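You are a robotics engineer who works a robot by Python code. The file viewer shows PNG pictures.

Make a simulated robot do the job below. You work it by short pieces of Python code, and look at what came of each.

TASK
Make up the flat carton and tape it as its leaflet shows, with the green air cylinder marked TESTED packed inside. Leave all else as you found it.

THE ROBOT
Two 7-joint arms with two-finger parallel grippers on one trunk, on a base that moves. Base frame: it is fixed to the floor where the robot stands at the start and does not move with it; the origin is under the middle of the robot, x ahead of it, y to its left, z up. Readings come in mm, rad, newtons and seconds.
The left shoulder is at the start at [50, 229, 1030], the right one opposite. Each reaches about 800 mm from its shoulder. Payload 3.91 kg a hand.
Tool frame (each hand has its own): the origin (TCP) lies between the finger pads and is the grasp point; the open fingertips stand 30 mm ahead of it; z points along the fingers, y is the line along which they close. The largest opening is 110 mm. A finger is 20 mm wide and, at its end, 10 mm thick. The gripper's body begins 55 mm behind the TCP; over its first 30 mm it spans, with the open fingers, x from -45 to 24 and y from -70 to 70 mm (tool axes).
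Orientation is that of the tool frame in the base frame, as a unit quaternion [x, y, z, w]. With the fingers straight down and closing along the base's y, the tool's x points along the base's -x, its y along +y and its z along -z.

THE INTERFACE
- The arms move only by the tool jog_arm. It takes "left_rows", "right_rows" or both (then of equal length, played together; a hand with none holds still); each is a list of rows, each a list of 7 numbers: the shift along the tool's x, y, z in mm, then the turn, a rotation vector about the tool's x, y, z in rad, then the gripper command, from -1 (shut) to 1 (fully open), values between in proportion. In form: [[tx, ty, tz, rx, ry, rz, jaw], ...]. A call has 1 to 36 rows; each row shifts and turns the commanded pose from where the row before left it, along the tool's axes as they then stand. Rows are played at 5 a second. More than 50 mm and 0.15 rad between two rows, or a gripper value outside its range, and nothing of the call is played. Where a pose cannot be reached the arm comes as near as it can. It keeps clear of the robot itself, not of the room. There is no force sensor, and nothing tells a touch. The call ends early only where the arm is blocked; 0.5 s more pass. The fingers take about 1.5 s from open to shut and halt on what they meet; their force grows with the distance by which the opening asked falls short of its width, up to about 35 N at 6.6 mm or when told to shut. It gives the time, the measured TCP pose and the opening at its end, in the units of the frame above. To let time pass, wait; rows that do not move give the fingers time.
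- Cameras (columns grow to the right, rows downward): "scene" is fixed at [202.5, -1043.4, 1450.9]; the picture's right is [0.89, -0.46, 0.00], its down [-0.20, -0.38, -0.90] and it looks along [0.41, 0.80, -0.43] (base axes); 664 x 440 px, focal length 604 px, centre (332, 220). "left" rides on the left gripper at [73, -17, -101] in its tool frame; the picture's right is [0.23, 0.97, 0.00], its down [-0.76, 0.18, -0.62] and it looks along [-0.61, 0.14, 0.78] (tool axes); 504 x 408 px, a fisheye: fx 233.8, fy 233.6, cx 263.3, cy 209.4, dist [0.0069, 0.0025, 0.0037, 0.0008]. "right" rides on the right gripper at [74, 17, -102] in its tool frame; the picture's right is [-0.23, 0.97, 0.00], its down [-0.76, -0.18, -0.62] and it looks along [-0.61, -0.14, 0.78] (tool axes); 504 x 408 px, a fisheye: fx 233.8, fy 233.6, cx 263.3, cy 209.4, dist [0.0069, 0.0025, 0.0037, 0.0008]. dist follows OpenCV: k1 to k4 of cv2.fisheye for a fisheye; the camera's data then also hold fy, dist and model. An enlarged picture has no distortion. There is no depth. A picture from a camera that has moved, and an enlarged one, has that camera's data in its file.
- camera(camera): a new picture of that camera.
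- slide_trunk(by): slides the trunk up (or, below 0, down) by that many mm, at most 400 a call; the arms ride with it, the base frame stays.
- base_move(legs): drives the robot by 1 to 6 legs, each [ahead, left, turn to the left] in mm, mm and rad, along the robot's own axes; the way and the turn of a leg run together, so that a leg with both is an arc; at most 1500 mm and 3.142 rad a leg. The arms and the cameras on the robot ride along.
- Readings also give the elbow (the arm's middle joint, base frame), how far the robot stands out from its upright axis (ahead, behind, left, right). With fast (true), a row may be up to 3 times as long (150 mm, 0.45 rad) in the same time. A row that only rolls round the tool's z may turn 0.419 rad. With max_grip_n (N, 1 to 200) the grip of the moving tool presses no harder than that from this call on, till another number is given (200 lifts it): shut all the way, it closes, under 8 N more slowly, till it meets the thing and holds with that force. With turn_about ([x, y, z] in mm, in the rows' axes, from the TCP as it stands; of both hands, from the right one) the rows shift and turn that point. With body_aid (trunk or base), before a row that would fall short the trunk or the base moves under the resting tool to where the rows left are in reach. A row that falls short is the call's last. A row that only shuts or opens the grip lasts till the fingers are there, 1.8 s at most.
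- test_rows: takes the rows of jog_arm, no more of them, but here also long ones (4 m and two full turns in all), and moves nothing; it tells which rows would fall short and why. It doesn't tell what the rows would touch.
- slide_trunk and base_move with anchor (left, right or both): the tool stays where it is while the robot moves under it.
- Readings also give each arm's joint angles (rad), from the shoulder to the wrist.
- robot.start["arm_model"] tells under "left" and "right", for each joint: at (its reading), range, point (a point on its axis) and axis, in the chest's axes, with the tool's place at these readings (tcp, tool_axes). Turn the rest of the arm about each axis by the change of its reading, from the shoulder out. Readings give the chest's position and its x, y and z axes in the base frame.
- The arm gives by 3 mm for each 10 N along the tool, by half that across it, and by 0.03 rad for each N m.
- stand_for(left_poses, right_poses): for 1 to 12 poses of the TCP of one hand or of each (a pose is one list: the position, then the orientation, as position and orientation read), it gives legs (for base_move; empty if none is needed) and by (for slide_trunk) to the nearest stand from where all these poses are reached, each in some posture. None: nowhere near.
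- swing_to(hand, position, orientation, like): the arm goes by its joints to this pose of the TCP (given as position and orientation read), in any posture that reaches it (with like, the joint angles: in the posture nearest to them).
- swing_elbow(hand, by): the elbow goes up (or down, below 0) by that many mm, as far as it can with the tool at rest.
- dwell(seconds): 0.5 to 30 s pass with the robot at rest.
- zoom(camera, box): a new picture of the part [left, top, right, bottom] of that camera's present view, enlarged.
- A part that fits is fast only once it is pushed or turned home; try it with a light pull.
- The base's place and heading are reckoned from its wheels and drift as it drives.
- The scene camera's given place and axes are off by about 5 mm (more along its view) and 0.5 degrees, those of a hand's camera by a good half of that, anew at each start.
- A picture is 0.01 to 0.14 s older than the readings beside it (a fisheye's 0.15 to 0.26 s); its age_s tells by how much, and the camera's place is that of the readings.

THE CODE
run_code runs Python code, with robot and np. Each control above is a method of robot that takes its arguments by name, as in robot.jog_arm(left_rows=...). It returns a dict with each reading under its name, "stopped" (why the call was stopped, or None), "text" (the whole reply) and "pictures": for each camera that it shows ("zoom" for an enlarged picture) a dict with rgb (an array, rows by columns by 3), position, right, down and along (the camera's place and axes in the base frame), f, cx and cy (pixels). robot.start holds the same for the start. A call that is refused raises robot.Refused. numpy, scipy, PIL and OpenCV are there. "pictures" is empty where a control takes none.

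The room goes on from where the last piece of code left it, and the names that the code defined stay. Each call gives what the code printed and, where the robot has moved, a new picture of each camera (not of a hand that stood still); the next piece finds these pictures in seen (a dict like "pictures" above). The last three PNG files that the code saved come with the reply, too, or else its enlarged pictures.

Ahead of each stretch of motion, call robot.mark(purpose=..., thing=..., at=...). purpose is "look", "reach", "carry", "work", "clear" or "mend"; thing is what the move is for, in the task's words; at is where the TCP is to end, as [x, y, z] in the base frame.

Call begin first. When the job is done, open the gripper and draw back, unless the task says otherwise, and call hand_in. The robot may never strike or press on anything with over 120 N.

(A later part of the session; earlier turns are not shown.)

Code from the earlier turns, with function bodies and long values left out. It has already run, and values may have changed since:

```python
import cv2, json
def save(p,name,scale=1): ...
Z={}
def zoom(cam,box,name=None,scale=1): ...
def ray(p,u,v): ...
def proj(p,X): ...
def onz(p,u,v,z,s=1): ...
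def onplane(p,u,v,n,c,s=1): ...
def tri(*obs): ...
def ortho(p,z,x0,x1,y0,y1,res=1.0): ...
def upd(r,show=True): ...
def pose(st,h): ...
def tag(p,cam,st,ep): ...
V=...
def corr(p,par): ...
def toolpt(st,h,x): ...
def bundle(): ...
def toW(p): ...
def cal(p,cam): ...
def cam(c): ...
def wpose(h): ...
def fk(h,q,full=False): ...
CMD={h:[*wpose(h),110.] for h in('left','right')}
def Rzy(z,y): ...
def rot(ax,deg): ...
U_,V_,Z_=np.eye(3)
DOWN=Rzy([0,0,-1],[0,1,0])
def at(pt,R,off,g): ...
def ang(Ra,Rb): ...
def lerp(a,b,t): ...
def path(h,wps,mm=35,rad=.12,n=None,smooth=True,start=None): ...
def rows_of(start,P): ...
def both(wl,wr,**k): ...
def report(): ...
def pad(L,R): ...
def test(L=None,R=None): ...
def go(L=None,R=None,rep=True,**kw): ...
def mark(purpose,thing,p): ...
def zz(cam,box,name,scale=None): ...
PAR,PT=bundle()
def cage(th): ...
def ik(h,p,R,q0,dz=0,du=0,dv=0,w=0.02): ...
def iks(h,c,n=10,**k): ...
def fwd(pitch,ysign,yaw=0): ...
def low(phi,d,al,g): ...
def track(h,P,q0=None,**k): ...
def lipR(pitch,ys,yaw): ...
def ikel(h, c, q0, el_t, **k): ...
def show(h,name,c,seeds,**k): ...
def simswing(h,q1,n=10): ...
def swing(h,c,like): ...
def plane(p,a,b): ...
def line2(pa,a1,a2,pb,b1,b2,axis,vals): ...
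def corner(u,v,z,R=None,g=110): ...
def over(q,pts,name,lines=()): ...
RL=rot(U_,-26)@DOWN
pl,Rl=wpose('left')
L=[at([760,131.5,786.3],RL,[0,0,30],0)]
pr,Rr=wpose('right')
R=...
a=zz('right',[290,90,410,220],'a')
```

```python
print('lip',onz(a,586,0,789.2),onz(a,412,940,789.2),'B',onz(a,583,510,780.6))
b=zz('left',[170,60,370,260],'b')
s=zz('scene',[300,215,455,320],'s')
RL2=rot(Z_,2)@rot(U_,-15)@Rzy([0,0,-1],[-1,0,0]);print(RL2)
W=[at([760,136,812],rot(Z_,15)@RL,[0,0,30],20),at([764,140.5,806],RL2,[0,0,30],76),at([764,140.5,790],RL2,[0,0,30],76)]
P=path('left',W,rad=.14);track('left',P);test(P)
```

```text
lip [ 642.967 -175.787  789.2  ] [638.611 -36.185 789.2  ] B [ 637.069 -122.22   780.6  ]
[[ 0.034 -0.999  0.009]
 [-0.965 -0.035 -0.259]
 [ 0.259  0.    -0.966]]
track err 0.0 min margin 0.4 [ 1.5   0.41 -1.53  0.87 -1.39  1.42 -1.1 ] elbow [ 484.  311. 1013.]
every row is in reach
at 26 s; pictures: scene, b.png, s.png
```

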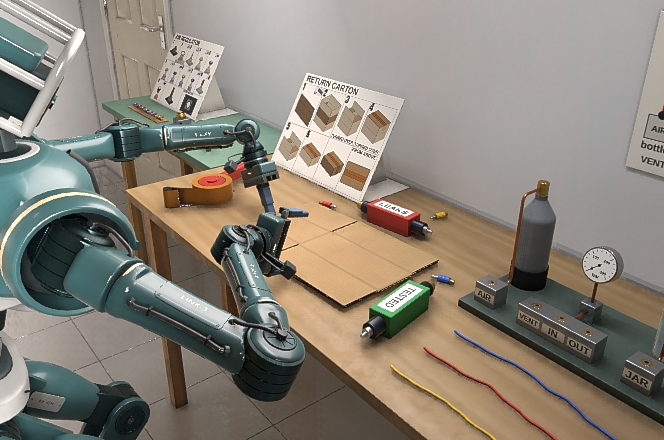

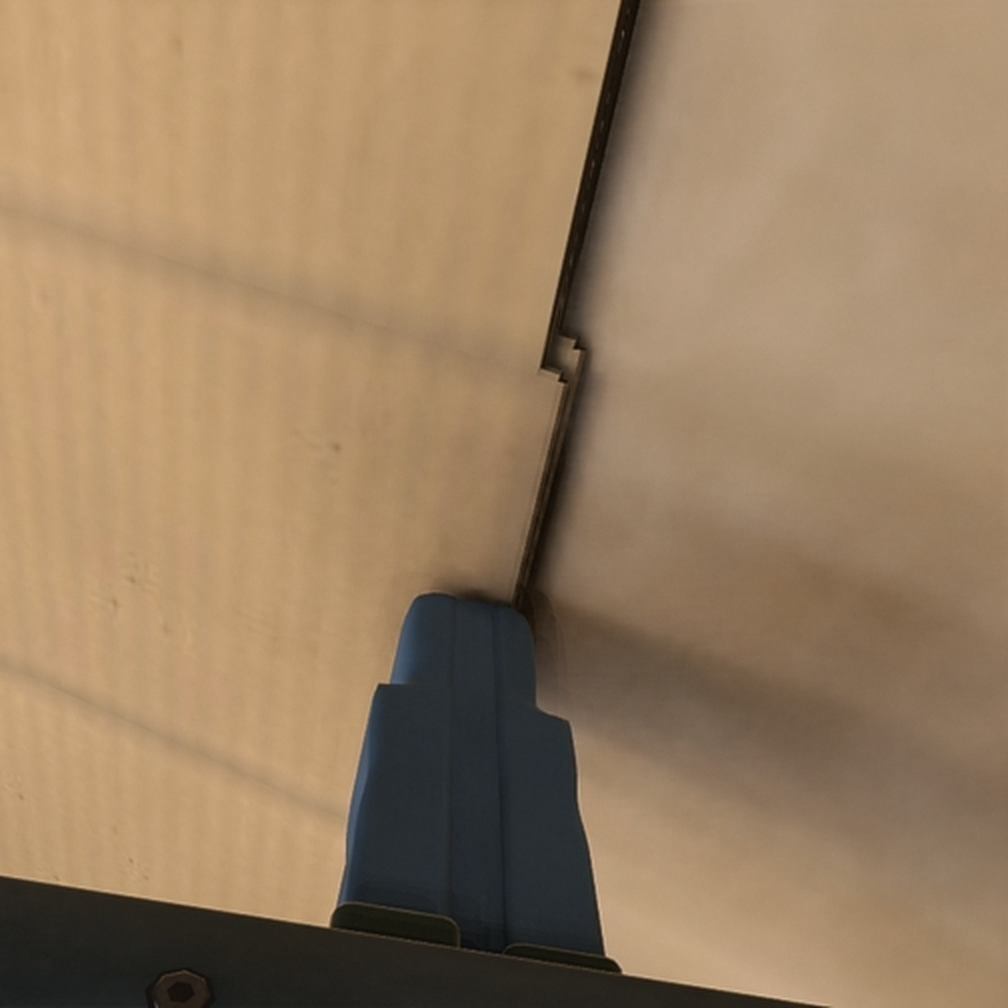

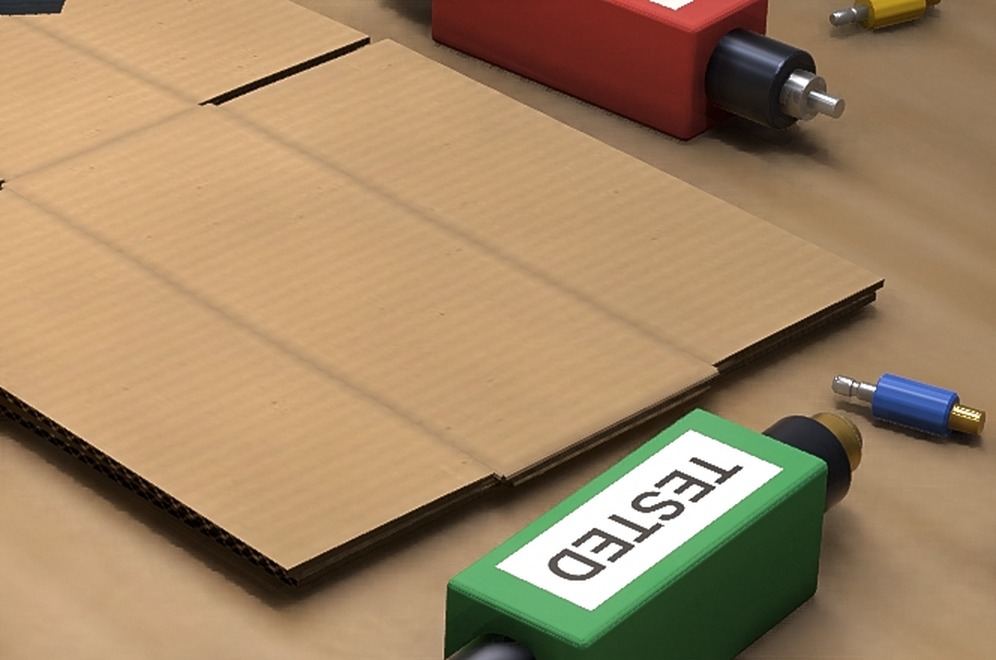

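```python
print('wFL',onz(b,564,384,785),onz(b,516,590,785),'scene',onz(s,286,568,791.3),onz(s,883,281,791.3))
YC=2.3
def lipR(pitch,ys,yaw): return rot(Z_,YC)@rot(V_,pitch)@rot(Z_,yaw)@Rzy([1,0,0],[0,0,ys])
RQ=lipR(45,-1,20)
W[-1]=at([765,140.5,791],RL2,[0,0,30],76)
L=path('left',W,rad=.14)
R=path('right',[corner(630,-142,800,lipR(38,-1,20)),corner(633,-142,788)],n=len(L))
mark('mend','flat carton',W[-1])
go(L,R)
b=zz('left',[130,60,400,290],'b');a=zz('right',[322,125,366,185],'a')
```

```text
wFL [715.147 134.357 785.   ] [747.388 136.249 785.   ] scene [ 647.836 -304.561  791.3  ] [ 925.672 -294.674  791.3  ]
left [763.2 148.5 818.4] err [-1.5  0.3 -1.6] rot [ 0.002 -0.003 -0.001] gap 76.2 q [ 1.5   0.42 -1.52  0.87 -1.41  1.42 -1.1 ] elb [ 484.  315. 1010.]
right [ 648.9 -141.4  850. ] err [-0.6  0.8  0.8] rot [-0.002 -0.002  0.003] gap 110.2 q [ 1.13  0.87 -1.25  2.09  0.76 -1.02 -0.47] elb [ 389. -481.  944.]
at 29 s; pictures: scene, right, left, b.png, a.png
```

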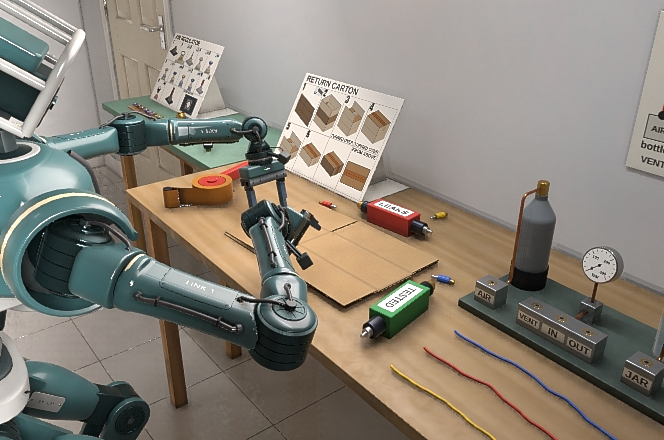

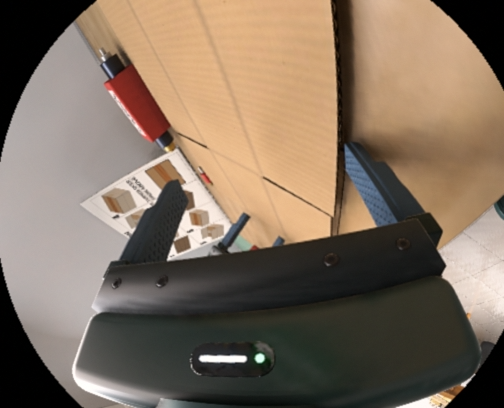

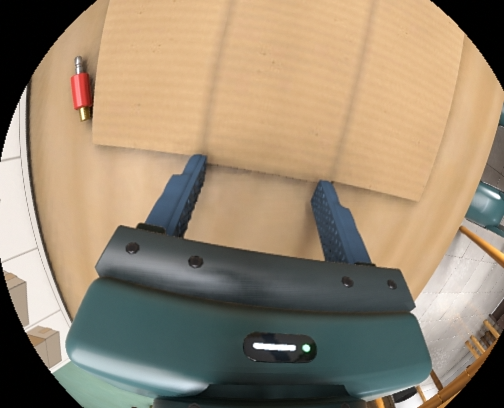

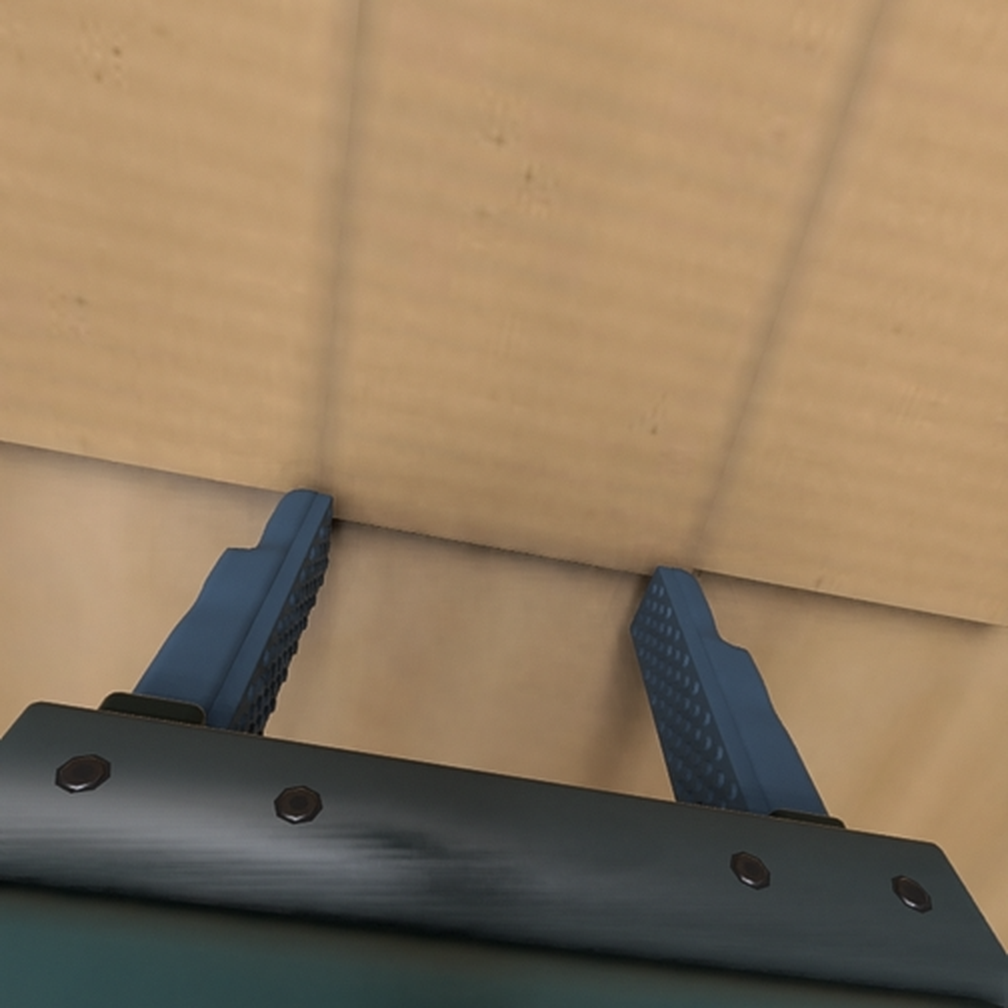

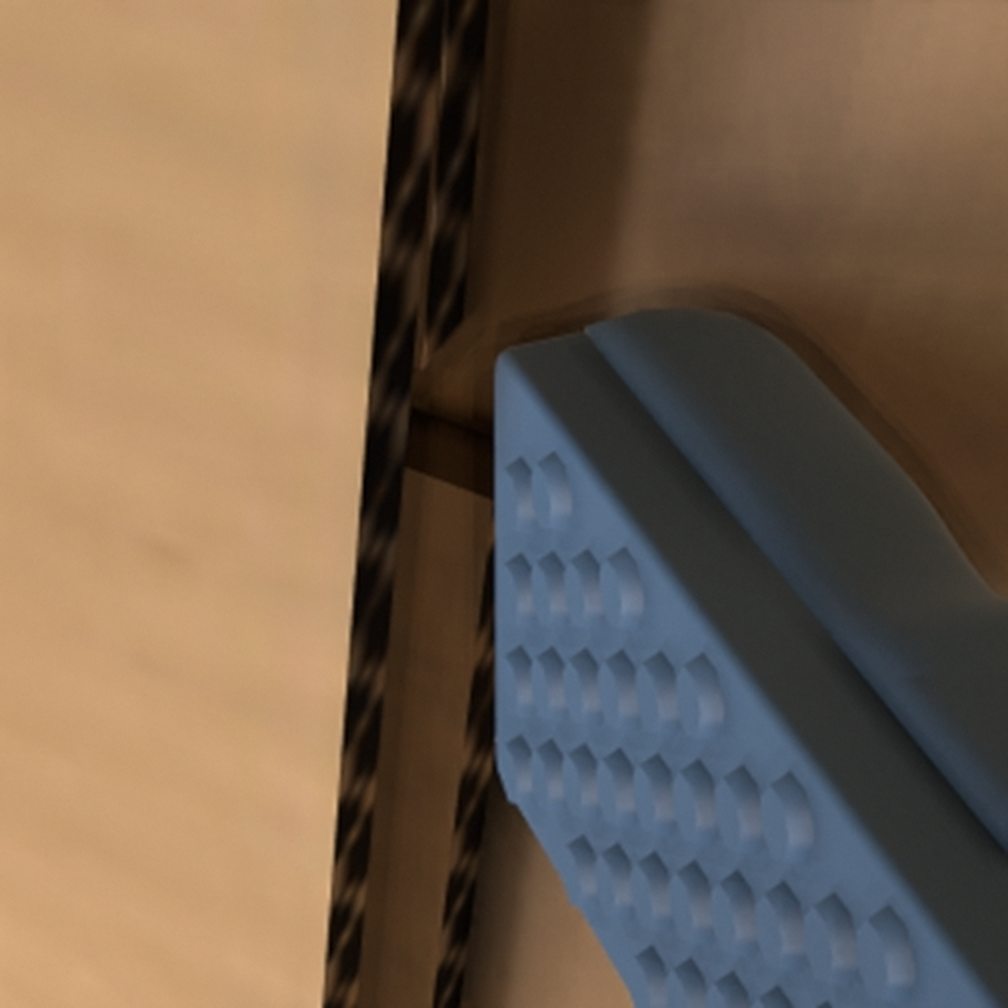

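```python
for z in(783,786): print(z,'fold',onz(b,360,522,z),onz(b,620,570,z),'creases',onz(b,325,470,z),onz(b,702,555,z))
pl,Rl=wpose('left')
for x in([10,38,30],[10,-38,30],[-10,38,30]): t=pl+Rl@x;print(t,proj(b,t))
print('lip',onz(a,399,0,789.2),onz(a,324,1008,789.2));pr,Rr=wpose('right');print(pr+Rr@[10,55,30])
```

```text
783 fold [798.945 139.9   783.   ] [733.66  136.063 783.   ] creases [808.886 129.901 783.   ] [714.617 127.333 783.   ]
786 fold [798.671 139.16  786.   ] [734.625 135.396 786.   ] creases [808.423 129.351 786.   ] [715.944 126.832 786.   ]
[725.905 129.89  791.851] [[667.392 563.69 ]]
[801.861 132.46  792.108] [[347.453 495.284]]
[725.269 149.208 786.71 ] [[637.306 629.596]]
lip [ 640.498 -155.228  789.2  ] [637.207 -93.015 789.2  ]
[ 632.532 -141.383  788.716]
at 29 s; pictures: none, as the robot has not moved
```

```python
L=[at([763.5,140.3,786],RL2,[0,0,30],70),at([763.5,140.3,781],RL2,[0,0,30],70)]
R=[corner(633,-144,787),corner(634,-145,786.6)]
mark('work','open the flat carton',corner(650,-141,794))
go(L,R)
R=[corner(637,-145,786.6),corner(639.5,-144.5,786.9,lipR(43,-1,20)),corner(641.5,-144,788.3,lipR(37,-1,20)),corner(643.5,-143.5,790.8,lipR(31,-1,20)),corner(646.5,-143,793,lipR(25,-1,20)),corner(651,-142,794,lipR(19,-1,20))]
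go(None,R)
a=zz('right',[290,90,410,220],'a')
```

```text
left [761.8 148.1 814.2] err [-1.4  0.   4.2] rot [-0.006 -0.007  0.001] gap 70.0 q [ 1.49  0.42 -1.51  0.88 -1.41  1.41 -1.1 ] elb [ 482.  314. 1007.]
right [ 650.  -145.5  848.4] err [-0.5 -0.3  0.6] rot [ 0.003 -0.005 -0.   ] gap 109.8 q [ 1.13  0.88 -1.25  2.09  0.77 -1.01 -0.48] elb [ 389. -480.  945.]
left [764.  149.4 814.4] err [0.7 1.4 4.4] rot [-0.006 -0.006  0.006] gap 70.5 q [ 1.49  0.42 -1.51  0.88 -1.41  1.41 -1.09] elb [ 483.  314. 1010.]
right [ 638.7 -143.   855.8] err [-0.4  0.3 -0.5] rot [0.005 0.003 0.003] gap 110.0 q [ 0.86  0.92 -1.21  2.22  0.01 -0.87 -0.25] elb [ 353. -486.  905.]
at 32 s; pictures: scene, right, left, a.png
```

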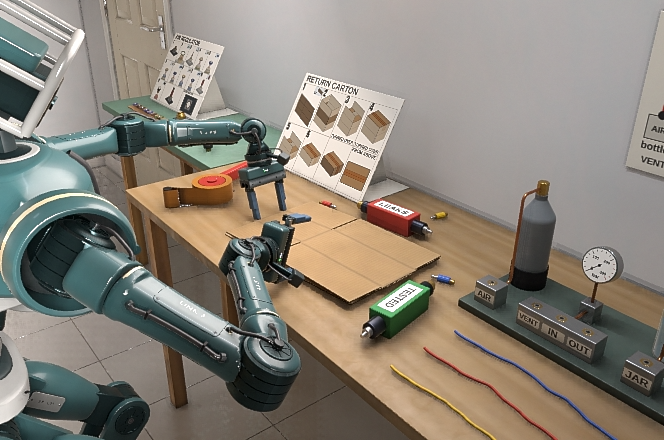

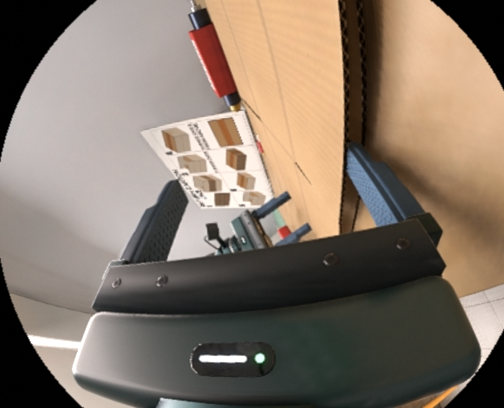

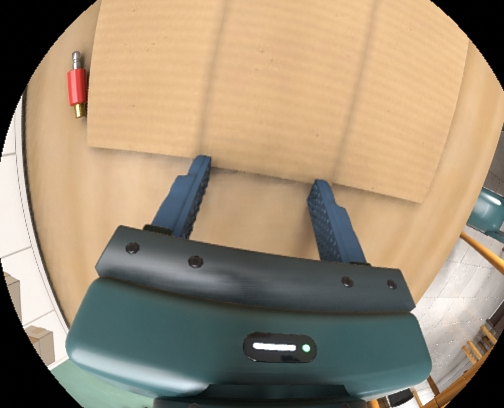

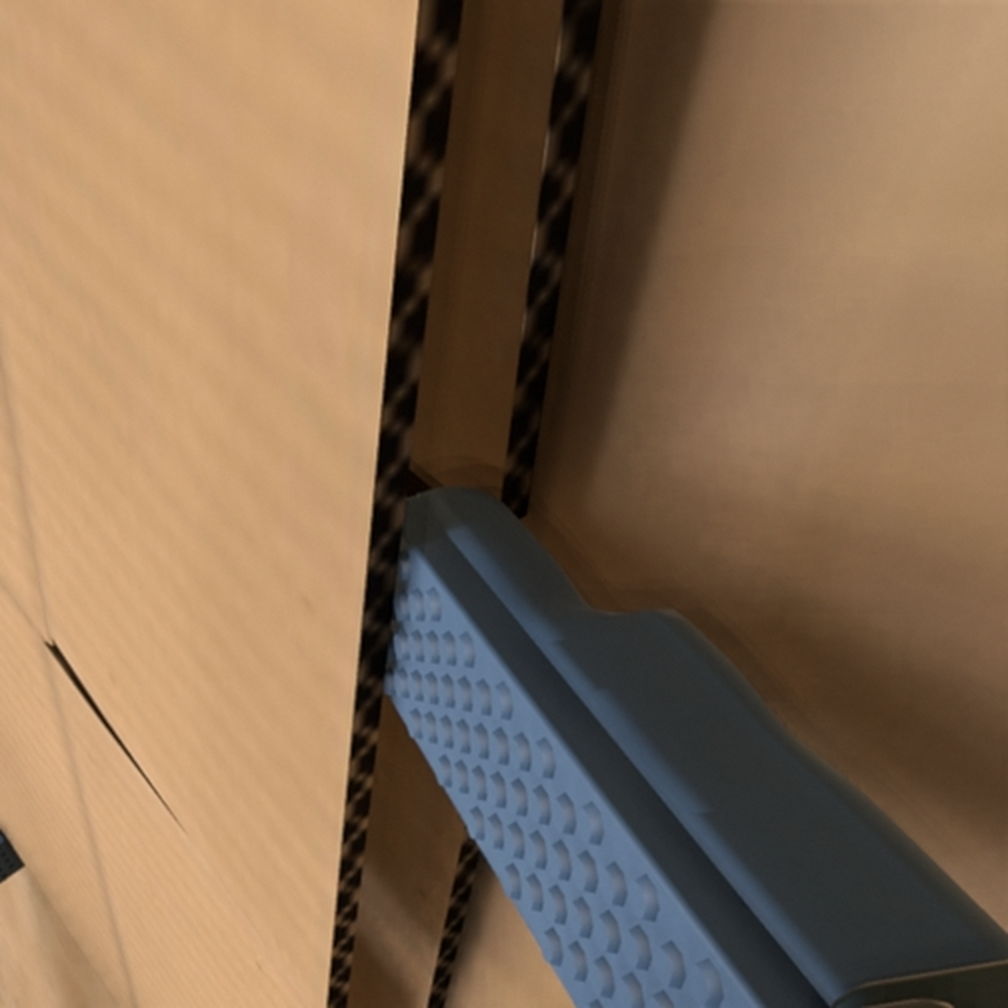

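```python
R=[corner(652.3,-142,800,lipR(18,-1,20)),corner(654,-142,807,lipR(17,-1,20)),corner(656,-142,814,lipR(17,-1,20)),corner(659,-142,822,lipR(17,-1,20))]
go(None,R)
a=zz('right',[270,60,430,240],'a');s=zz('scene',[215,195,455,320],'s')
```

```text
left [763.9 149.7 814.4] err [0.7 1.7 4.4] rot [-0.005 -0.013  0.009] gap 70.5 q [ 1.49  0.43 -1.51  0.89 -1.41  1.41 -1.09] elb [ 482.  316. 1008.]
right [ 645.  -143.9  883.7] err [ 0.1 -0.4 -0.1] rot [-0.002 -0.     0.001] gap 110.0 q [ 0.93  0.93 -1.2   2.24  0.06 -0.89 -0.27] elb [ 358. -493.  916.]
at 33 s; pictures: scene, right, a.png, s.png
```

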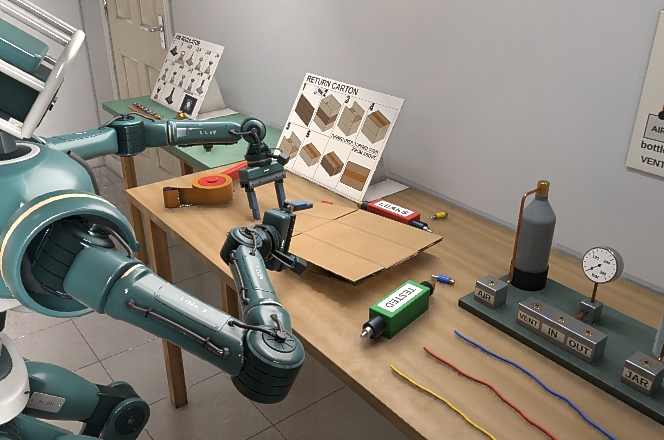

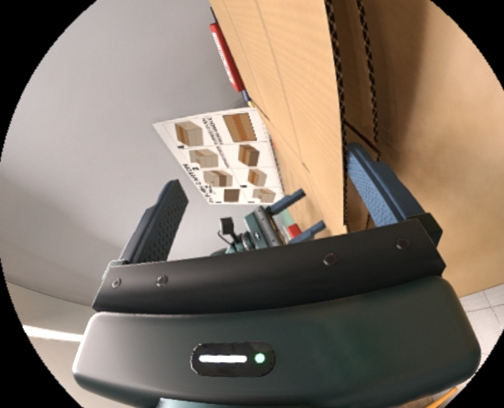

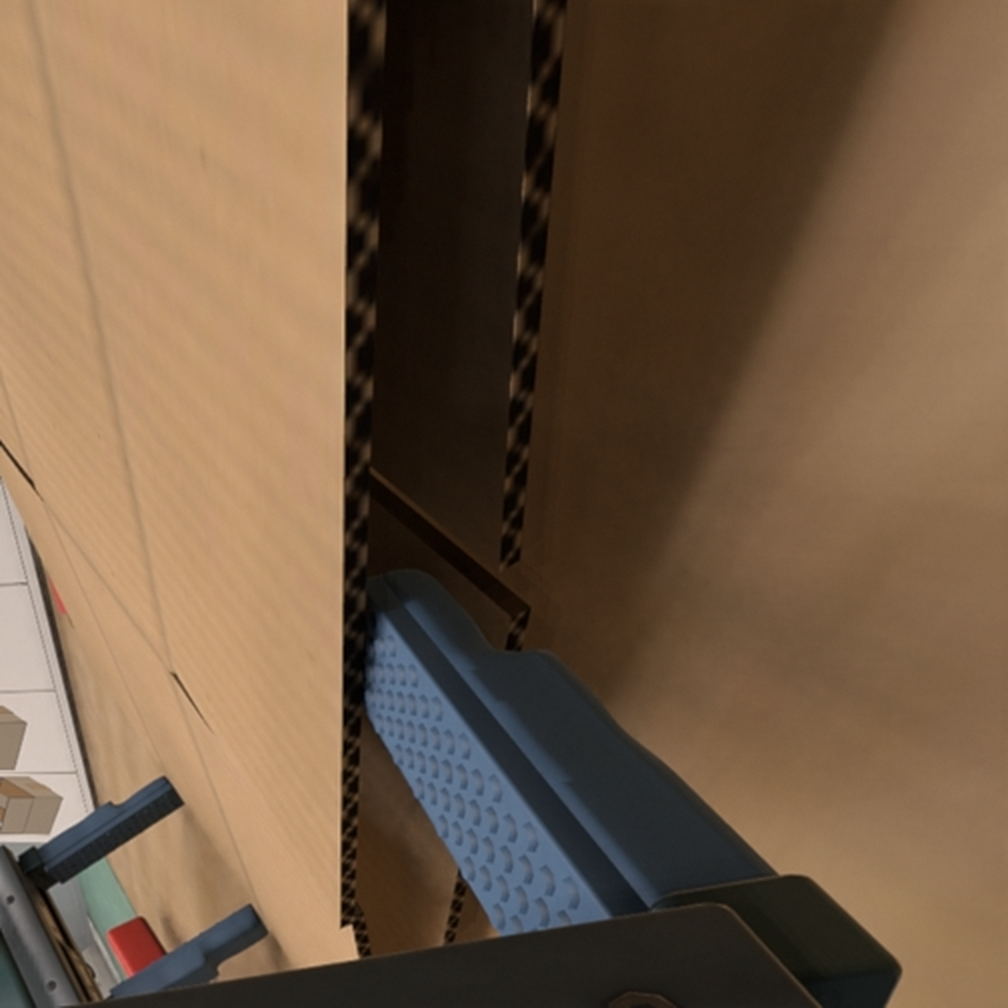

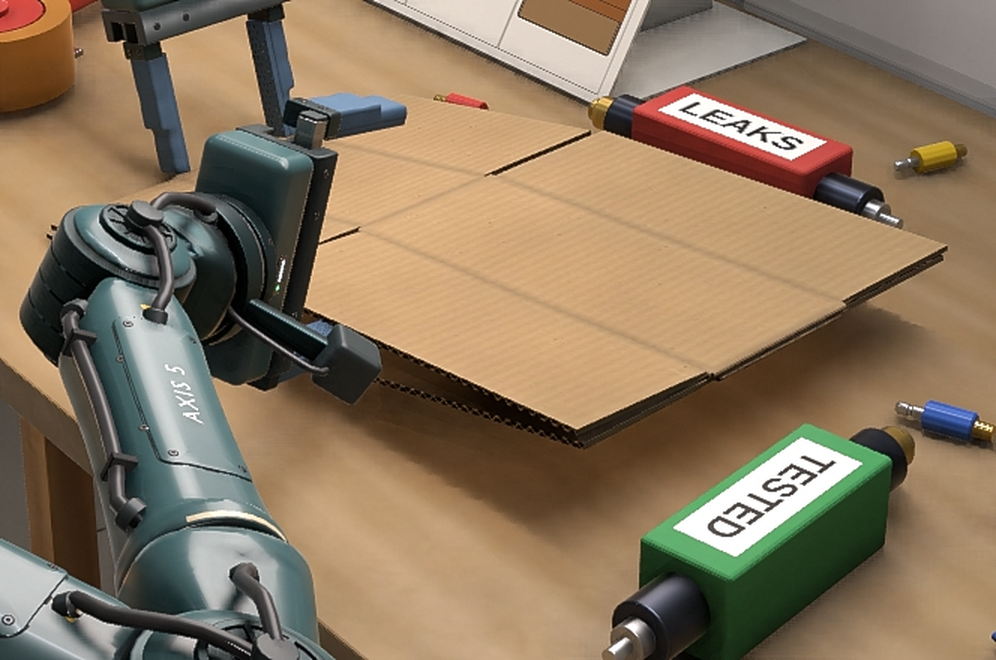

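```python
print('slot F',tri((s,358,229),(a,172,673)),'slot B',tri((s,489,174),(a,37,490)))
print('lip',onz(a,347,0,826.5),onz(a,341,925,822))
print('FR',onz(s,576,429,833),'BR',onz(s,947,246,833),'red cyl',onz(s,816,176,829),onz(s,634,113,829))
l=zz('left',[50,0,480,260],'l')
```

```text
slot F (array([720.6, -60.1, 825.5]), [0.6, 0.6]) slot B (array([823.4, -44.6, 822.9]), [1.1, 1.1])
lip [ 668.142 -207.89   826.5  ] [645.101 -47.732 822.   ]
FR [ 675.786 -300.064  833.   ] BR [ 950.734 -279.956  833.   ] red cyl [ 961.223 -171.071  829.   ] [935.318 -43.728 829.   ]
at 33 s; pictures: l.png
```

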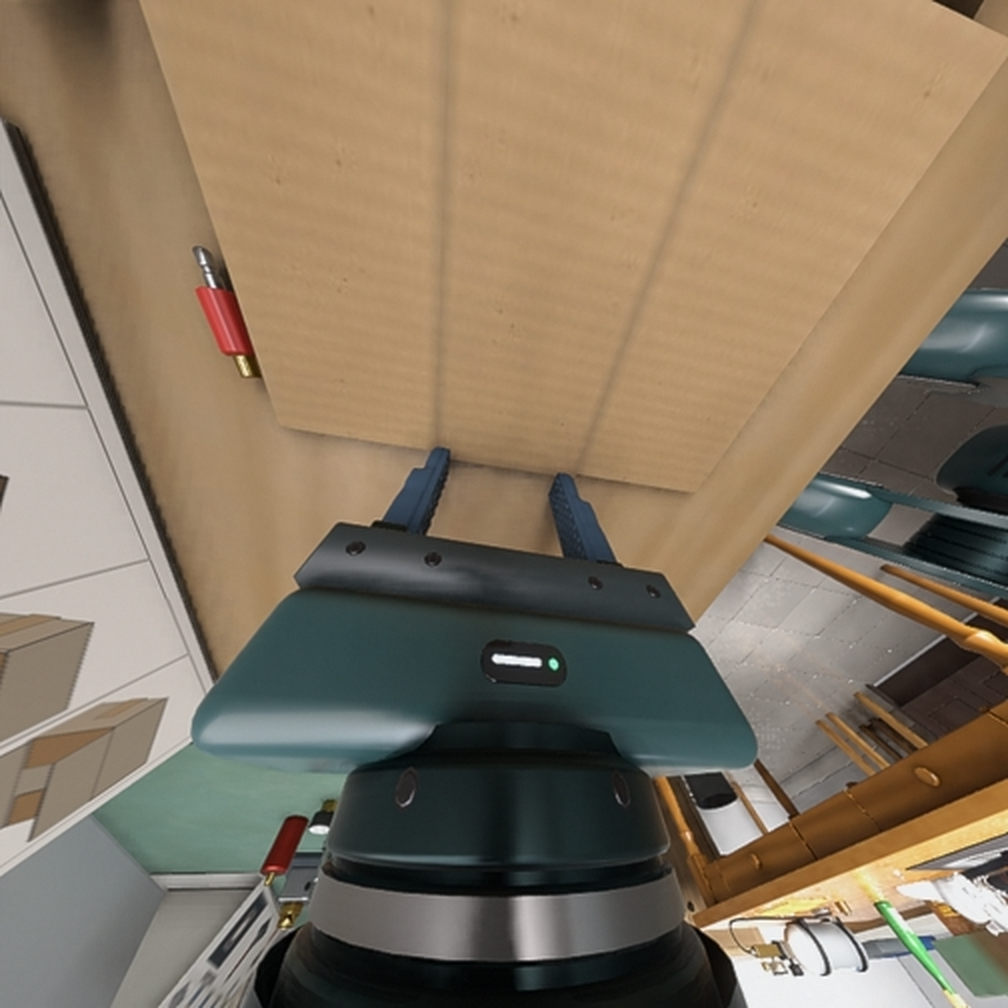

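```python
print('fold',onz(l,280,428,786),onz(l,690,492,786))
YC=4
W=[corner(663,-132,823,lipR(12,-1,18)),corner(683,-80,823,lipR(5,-1,16))]
R=path('right',W,mm=12,rad=.06)
mark('reach','upper flap of the carton',W[-1])
go(None,R)
a=zz('right',[270,60,430,240],'a');s=zz('scene',[215,195,455,320],'s')
```

```text
fold [899.99  146.697 786.   ] [631.453 119.598 786.   ]
left [764.  149.7 814.5] err [0.8 1.7 4.5] rot [-0.005 -0.014  0.005] gap 70.5 q [ 1.49  0.43 -1.51  0.89 -1.41  1.4  -1.09] elb [ 482.  318. 1007.]
right [657.3 -80.9 879.9] err [ 1.  -0.4 -0.6] rot [0.001 0.001 0.003] gap 110.0 q [ 0.83  0.66 -1.24  2.12 -0.37 -0.98 -0.21] elb [ 386. -431.  863.]
at 35 s; pictures: scene, right, a.png, s.png
```

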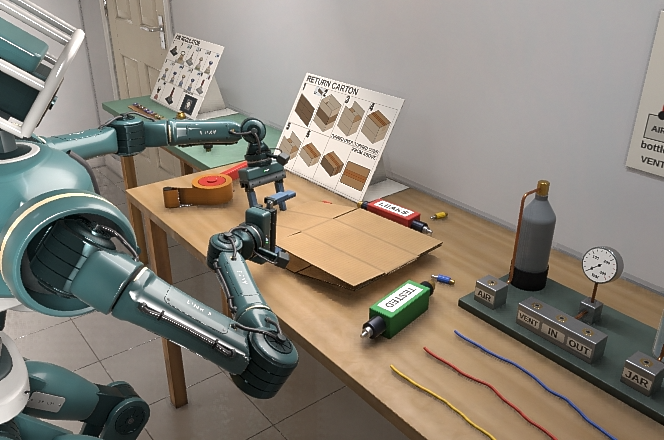

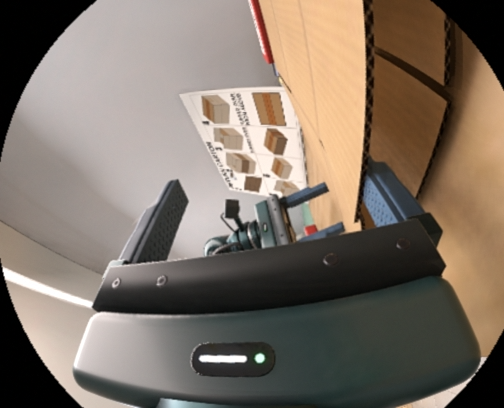

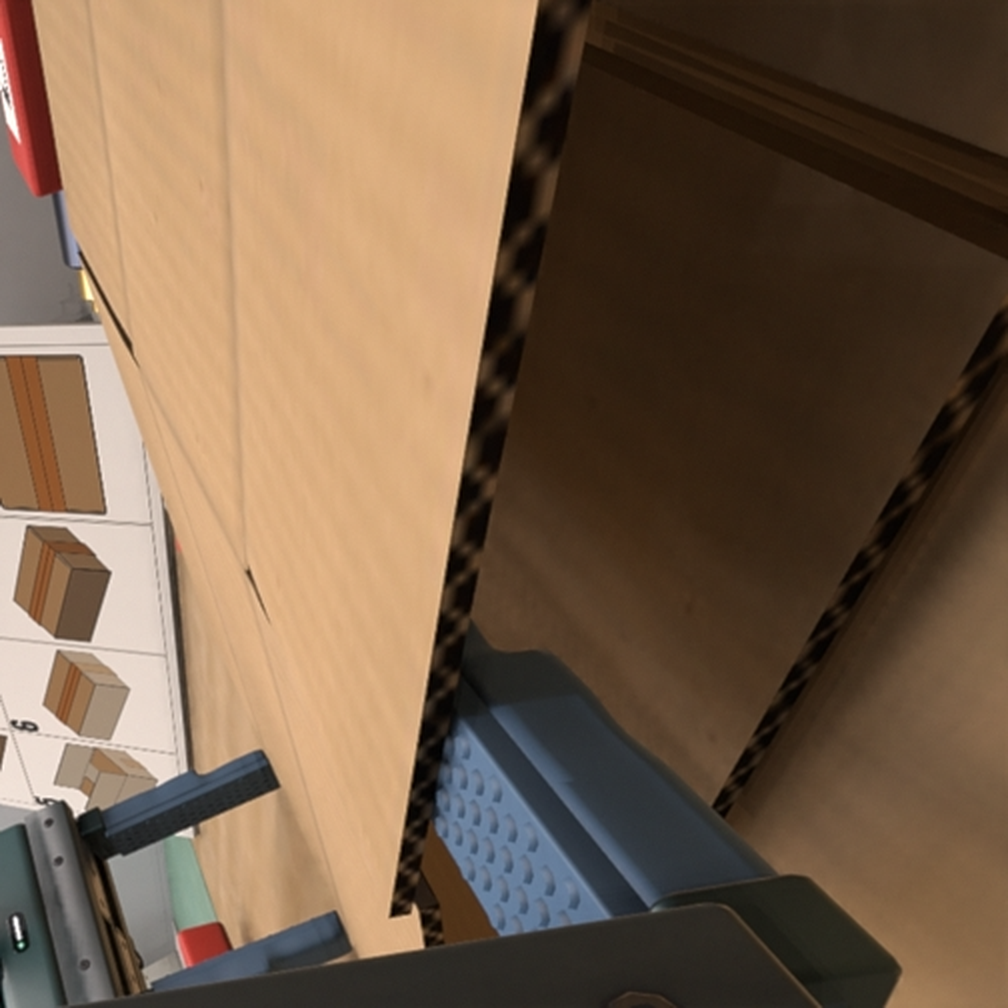

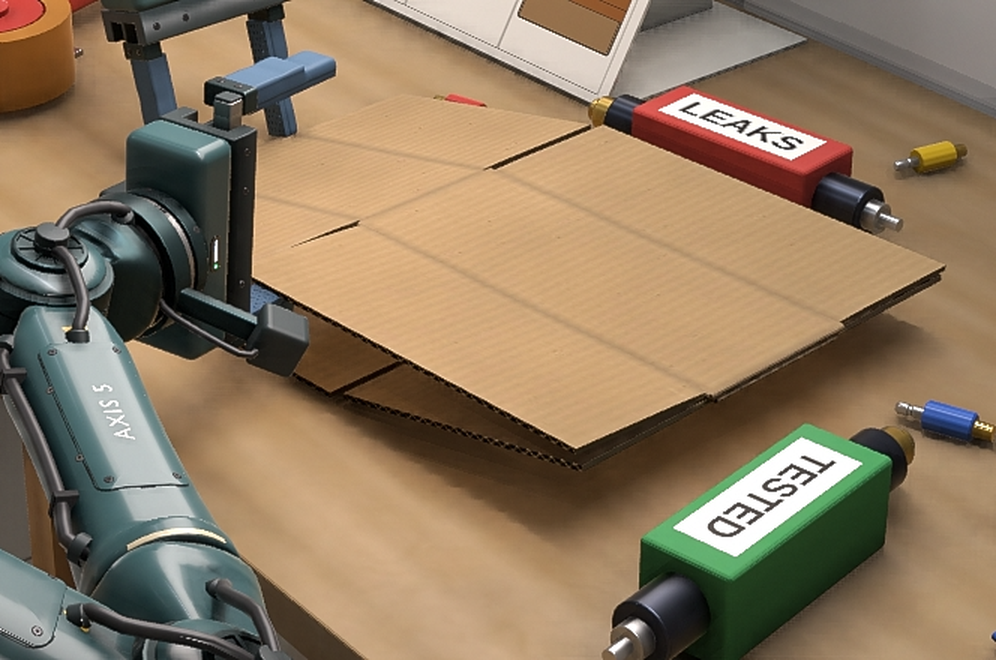

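```python
O0=np.array([763,134.5,0.]);PS0=5.8;th0=13.5
cr=CMD['right'];cor0=cr[0]+cr[1]@[10,55,30]
Rc0=rot(Z_,PS0);loc0=Rc0.T@(cor0-O0);print(loc0)
YAWT=4+16-PS0
def rpose(th,g,pitch,O=O0,ps=PS0,gc=None):
    Rc=rot(Z_,ps);t=np.radians(th);t0=np.radians(th0)
    p=O+Rc@(loc0+180*np.array([0,np.cos(t0)-np.cos(t),np.sin(t)-np.sin(t0)]))
    R=Rc@rot(V_,pitch)@rot(Z_,YAWT)@Rzy([1,0,0],[0,0,-1])
    c=at(p,R,[10,g/2,30],g)
    if gc is not None:c[2]=gc
    return c
R=[rpose(t,g,p) for t,g,p in[(16,98,5),(18.5,84,4),(21,70,4),(23.5,56,3),(26,42,3),(28,28,2),(30,16,2),(31,8,1)]]+[rpose(32,3,1,gc=0)]*3
mark('work','open the flat carton',R[-1])
go(None,R)
s=zz('scene',[215,150,455,320],'s')
```

```text
[-101.267 -205.317  823.   ]
left [763.4 148.5 815.8] err [0.2 0.4 5.8] rot [-0.004 -0.021  0.003] gap 70.5 q [ 1.49  0.43 -1.51  0.9  -1.42  1.4  -1.09] elb [ 485.  314. 1007.]
right [649.6 -59.7 878.4] err [ 0.4 -1.1 -0. ] rot [-0.008 -0.002 -0.008] gap 2.6 q [ 0.79  0.59 -1.26  2.09 -0.51 -1.01 -0.2 ] elb [ 389. -408.  845.]
at 37 s; pictures: scene, right, s.png
```

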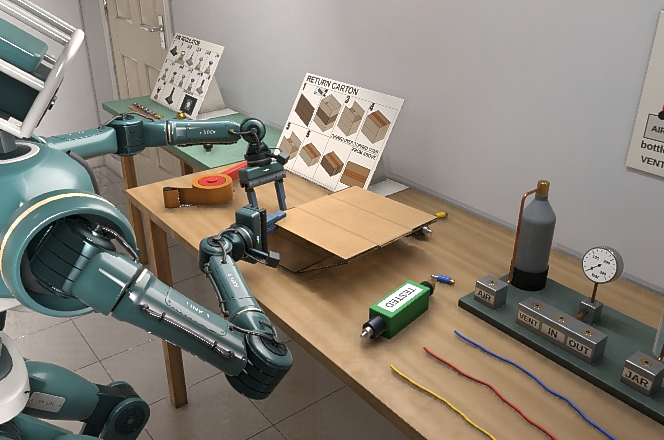

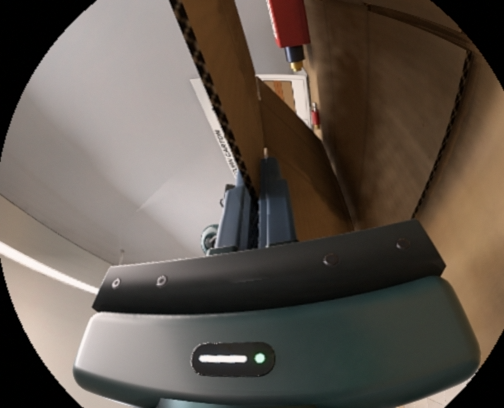

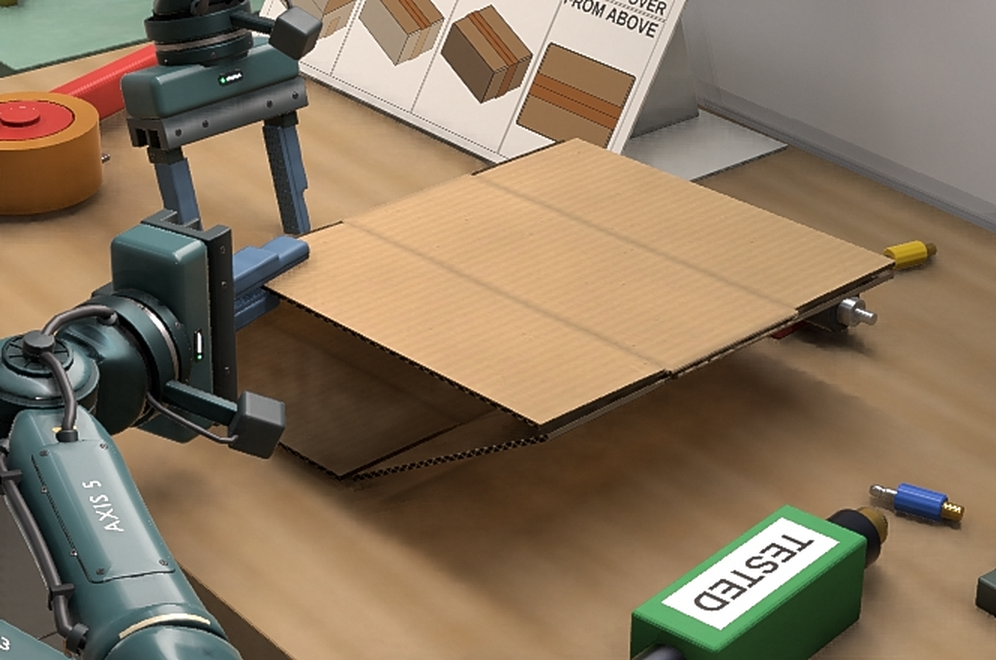

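```python
def frame(th):
    s_=np.clip((th-36)/(88-36),0,1);s_=s_*s_*(3-2*s_)
    return O0+s_*np.array([-5,-28,0]),PS0*(1-s_)
def lstop(th,tilt,z=780.8):
    O,ps=frame(th);Rc=rot(Z_,ps);R=Rc@rot(U_,-tilt)@Rzy([0,0,-1],[-1,0,0])
    off=np.interp(tilt,[15,30,45],[14,12,8])+np.interp(th,[48,90],[0,8])
    return at(O+Rc@[0,off,0]+[0,0,z],R,[-10,0,30],70)
ths=[33,34,36,39,43,48,54,60,66,72,78,84,89,92]
til=[20,27,34,41,45]+[45]*9
zs=[783.5,782,781]+[780.8]*11
L=[lstop(t,k,z) for t,k,z in zip(ths,til,zs)]
R=[rpose(t,3,0,*frame(t),gc=0) for t in ths]
test(L,R)
```

```text
every row is in reach
at 37 s; pictures: scene
```

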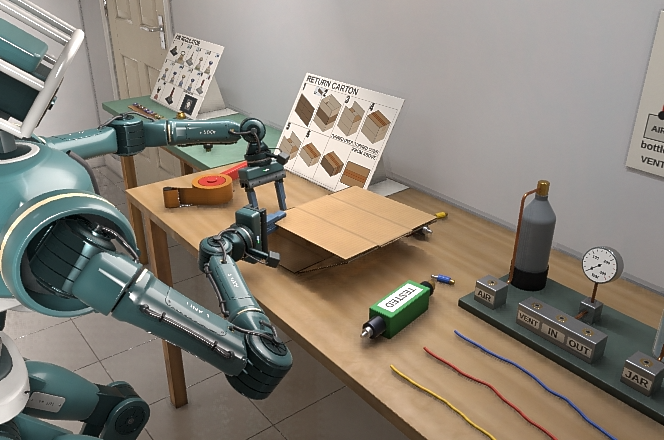

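```python
mark('work','open the flat carton',R[-1])
go(L,R)
s=zz('scene',[215,110,425,300],'s')
```

```text
left [755.9 138.6 809. ] err [-2.1  2.  -0.1] rot [-0.002 -0.006  0.004] gap 70.0 q [ 1.29  0.51 -1.25  0.82 -1.1   1.34 -1.4 ] elb [465. 337. 957.]
right [624.5  85.7 964. ] err [-0.7  0.9  1.6] rot [-0.003 -0.011 -0.001] gap 2.6 q [ 0.96  0.03 -1.29  1.89 -0.49 -1.43 -0.4 ] elb [ 450. -243.  857.]
at 40 s; pictures: scene, right, left, s.png
```

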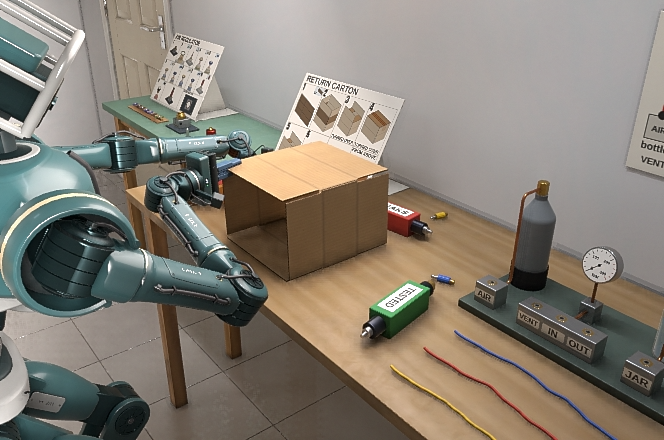

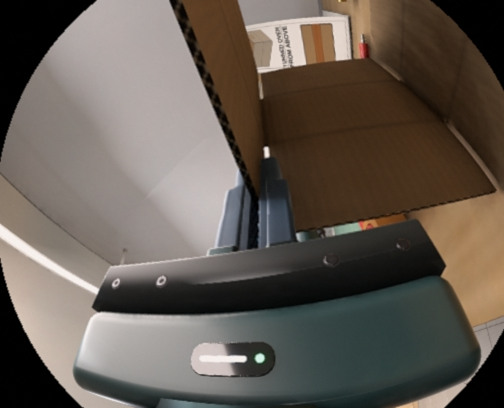

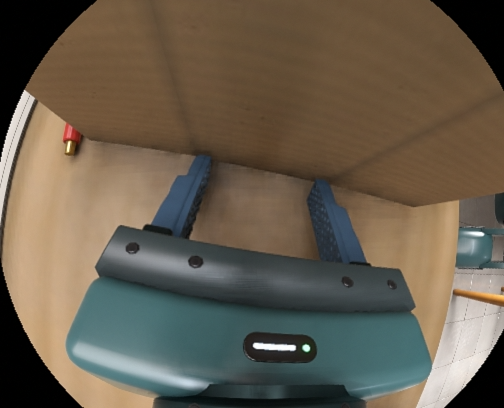

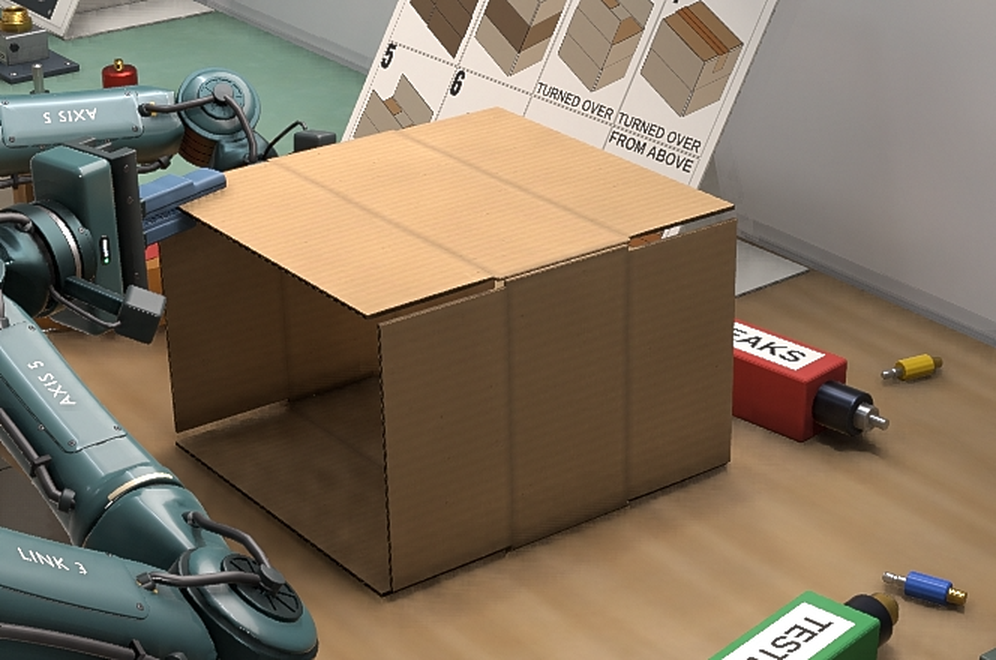

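```python
def view(n):
    p=toW(corr(V[n],PAR));return p
def ortho2(p,z,u0,u1,v0,v1,res=.4,step=20):
    us=np.arange(u1,u0,-res);vs=np.arange(v1,v0,-res);Vg,Ug=np.meshgrid(vs,us)
    uv=proj(p,np.stack([Ug.ravel(),Vg.ravel(),np.full(Ug.size,z)],1)).reshape(Ug.shape+(2,)).astype(np.float32)
    im=cv2.remap(np.ascontiguousarray(p['rgb']),uv[...,0]-.5,uv[...,1]-.5,cv2.INTER_CUBIC)
    for u in range(int(np.ceil(u0/step))*step,int(u1),step):
        r_=int((u1-u)/res);cv2.putText(im,str(u),(2,r_+4),0,.4,(0,255,255),1)
        for v in range(int(np.ceil(v0/step))*step,int(v1),step): cv2.drawMarker(im,(int((v1-v)/res),r_),(0,255,255),0,4,1)
    for v in range(int(np.ceil(v0/step))*step,int(v1),step): cv2.putText(im,str(v),(int((v1-v)/res)-12,12),0,.4,(0,255,255),1)
    return im
ims=[ortho2(view('Lc'),831,550,900,260,440),ortho2(view('l3'),831,550,900,260,440),ortho2(Z['gunS'],831,550,900,260,440)]
save(np.hstack(ims),'a.png')
ims=[ortho2(view('Lc'),779,550,900,260,440),ortho2(view('l3'),779,550,900,260,440),ortho2(Z['gunS'],779,550,900,260,440)]
save(np.hstack(ims),'b.png')
```

```text
at 40 s; pictures: a.png, b.png
```

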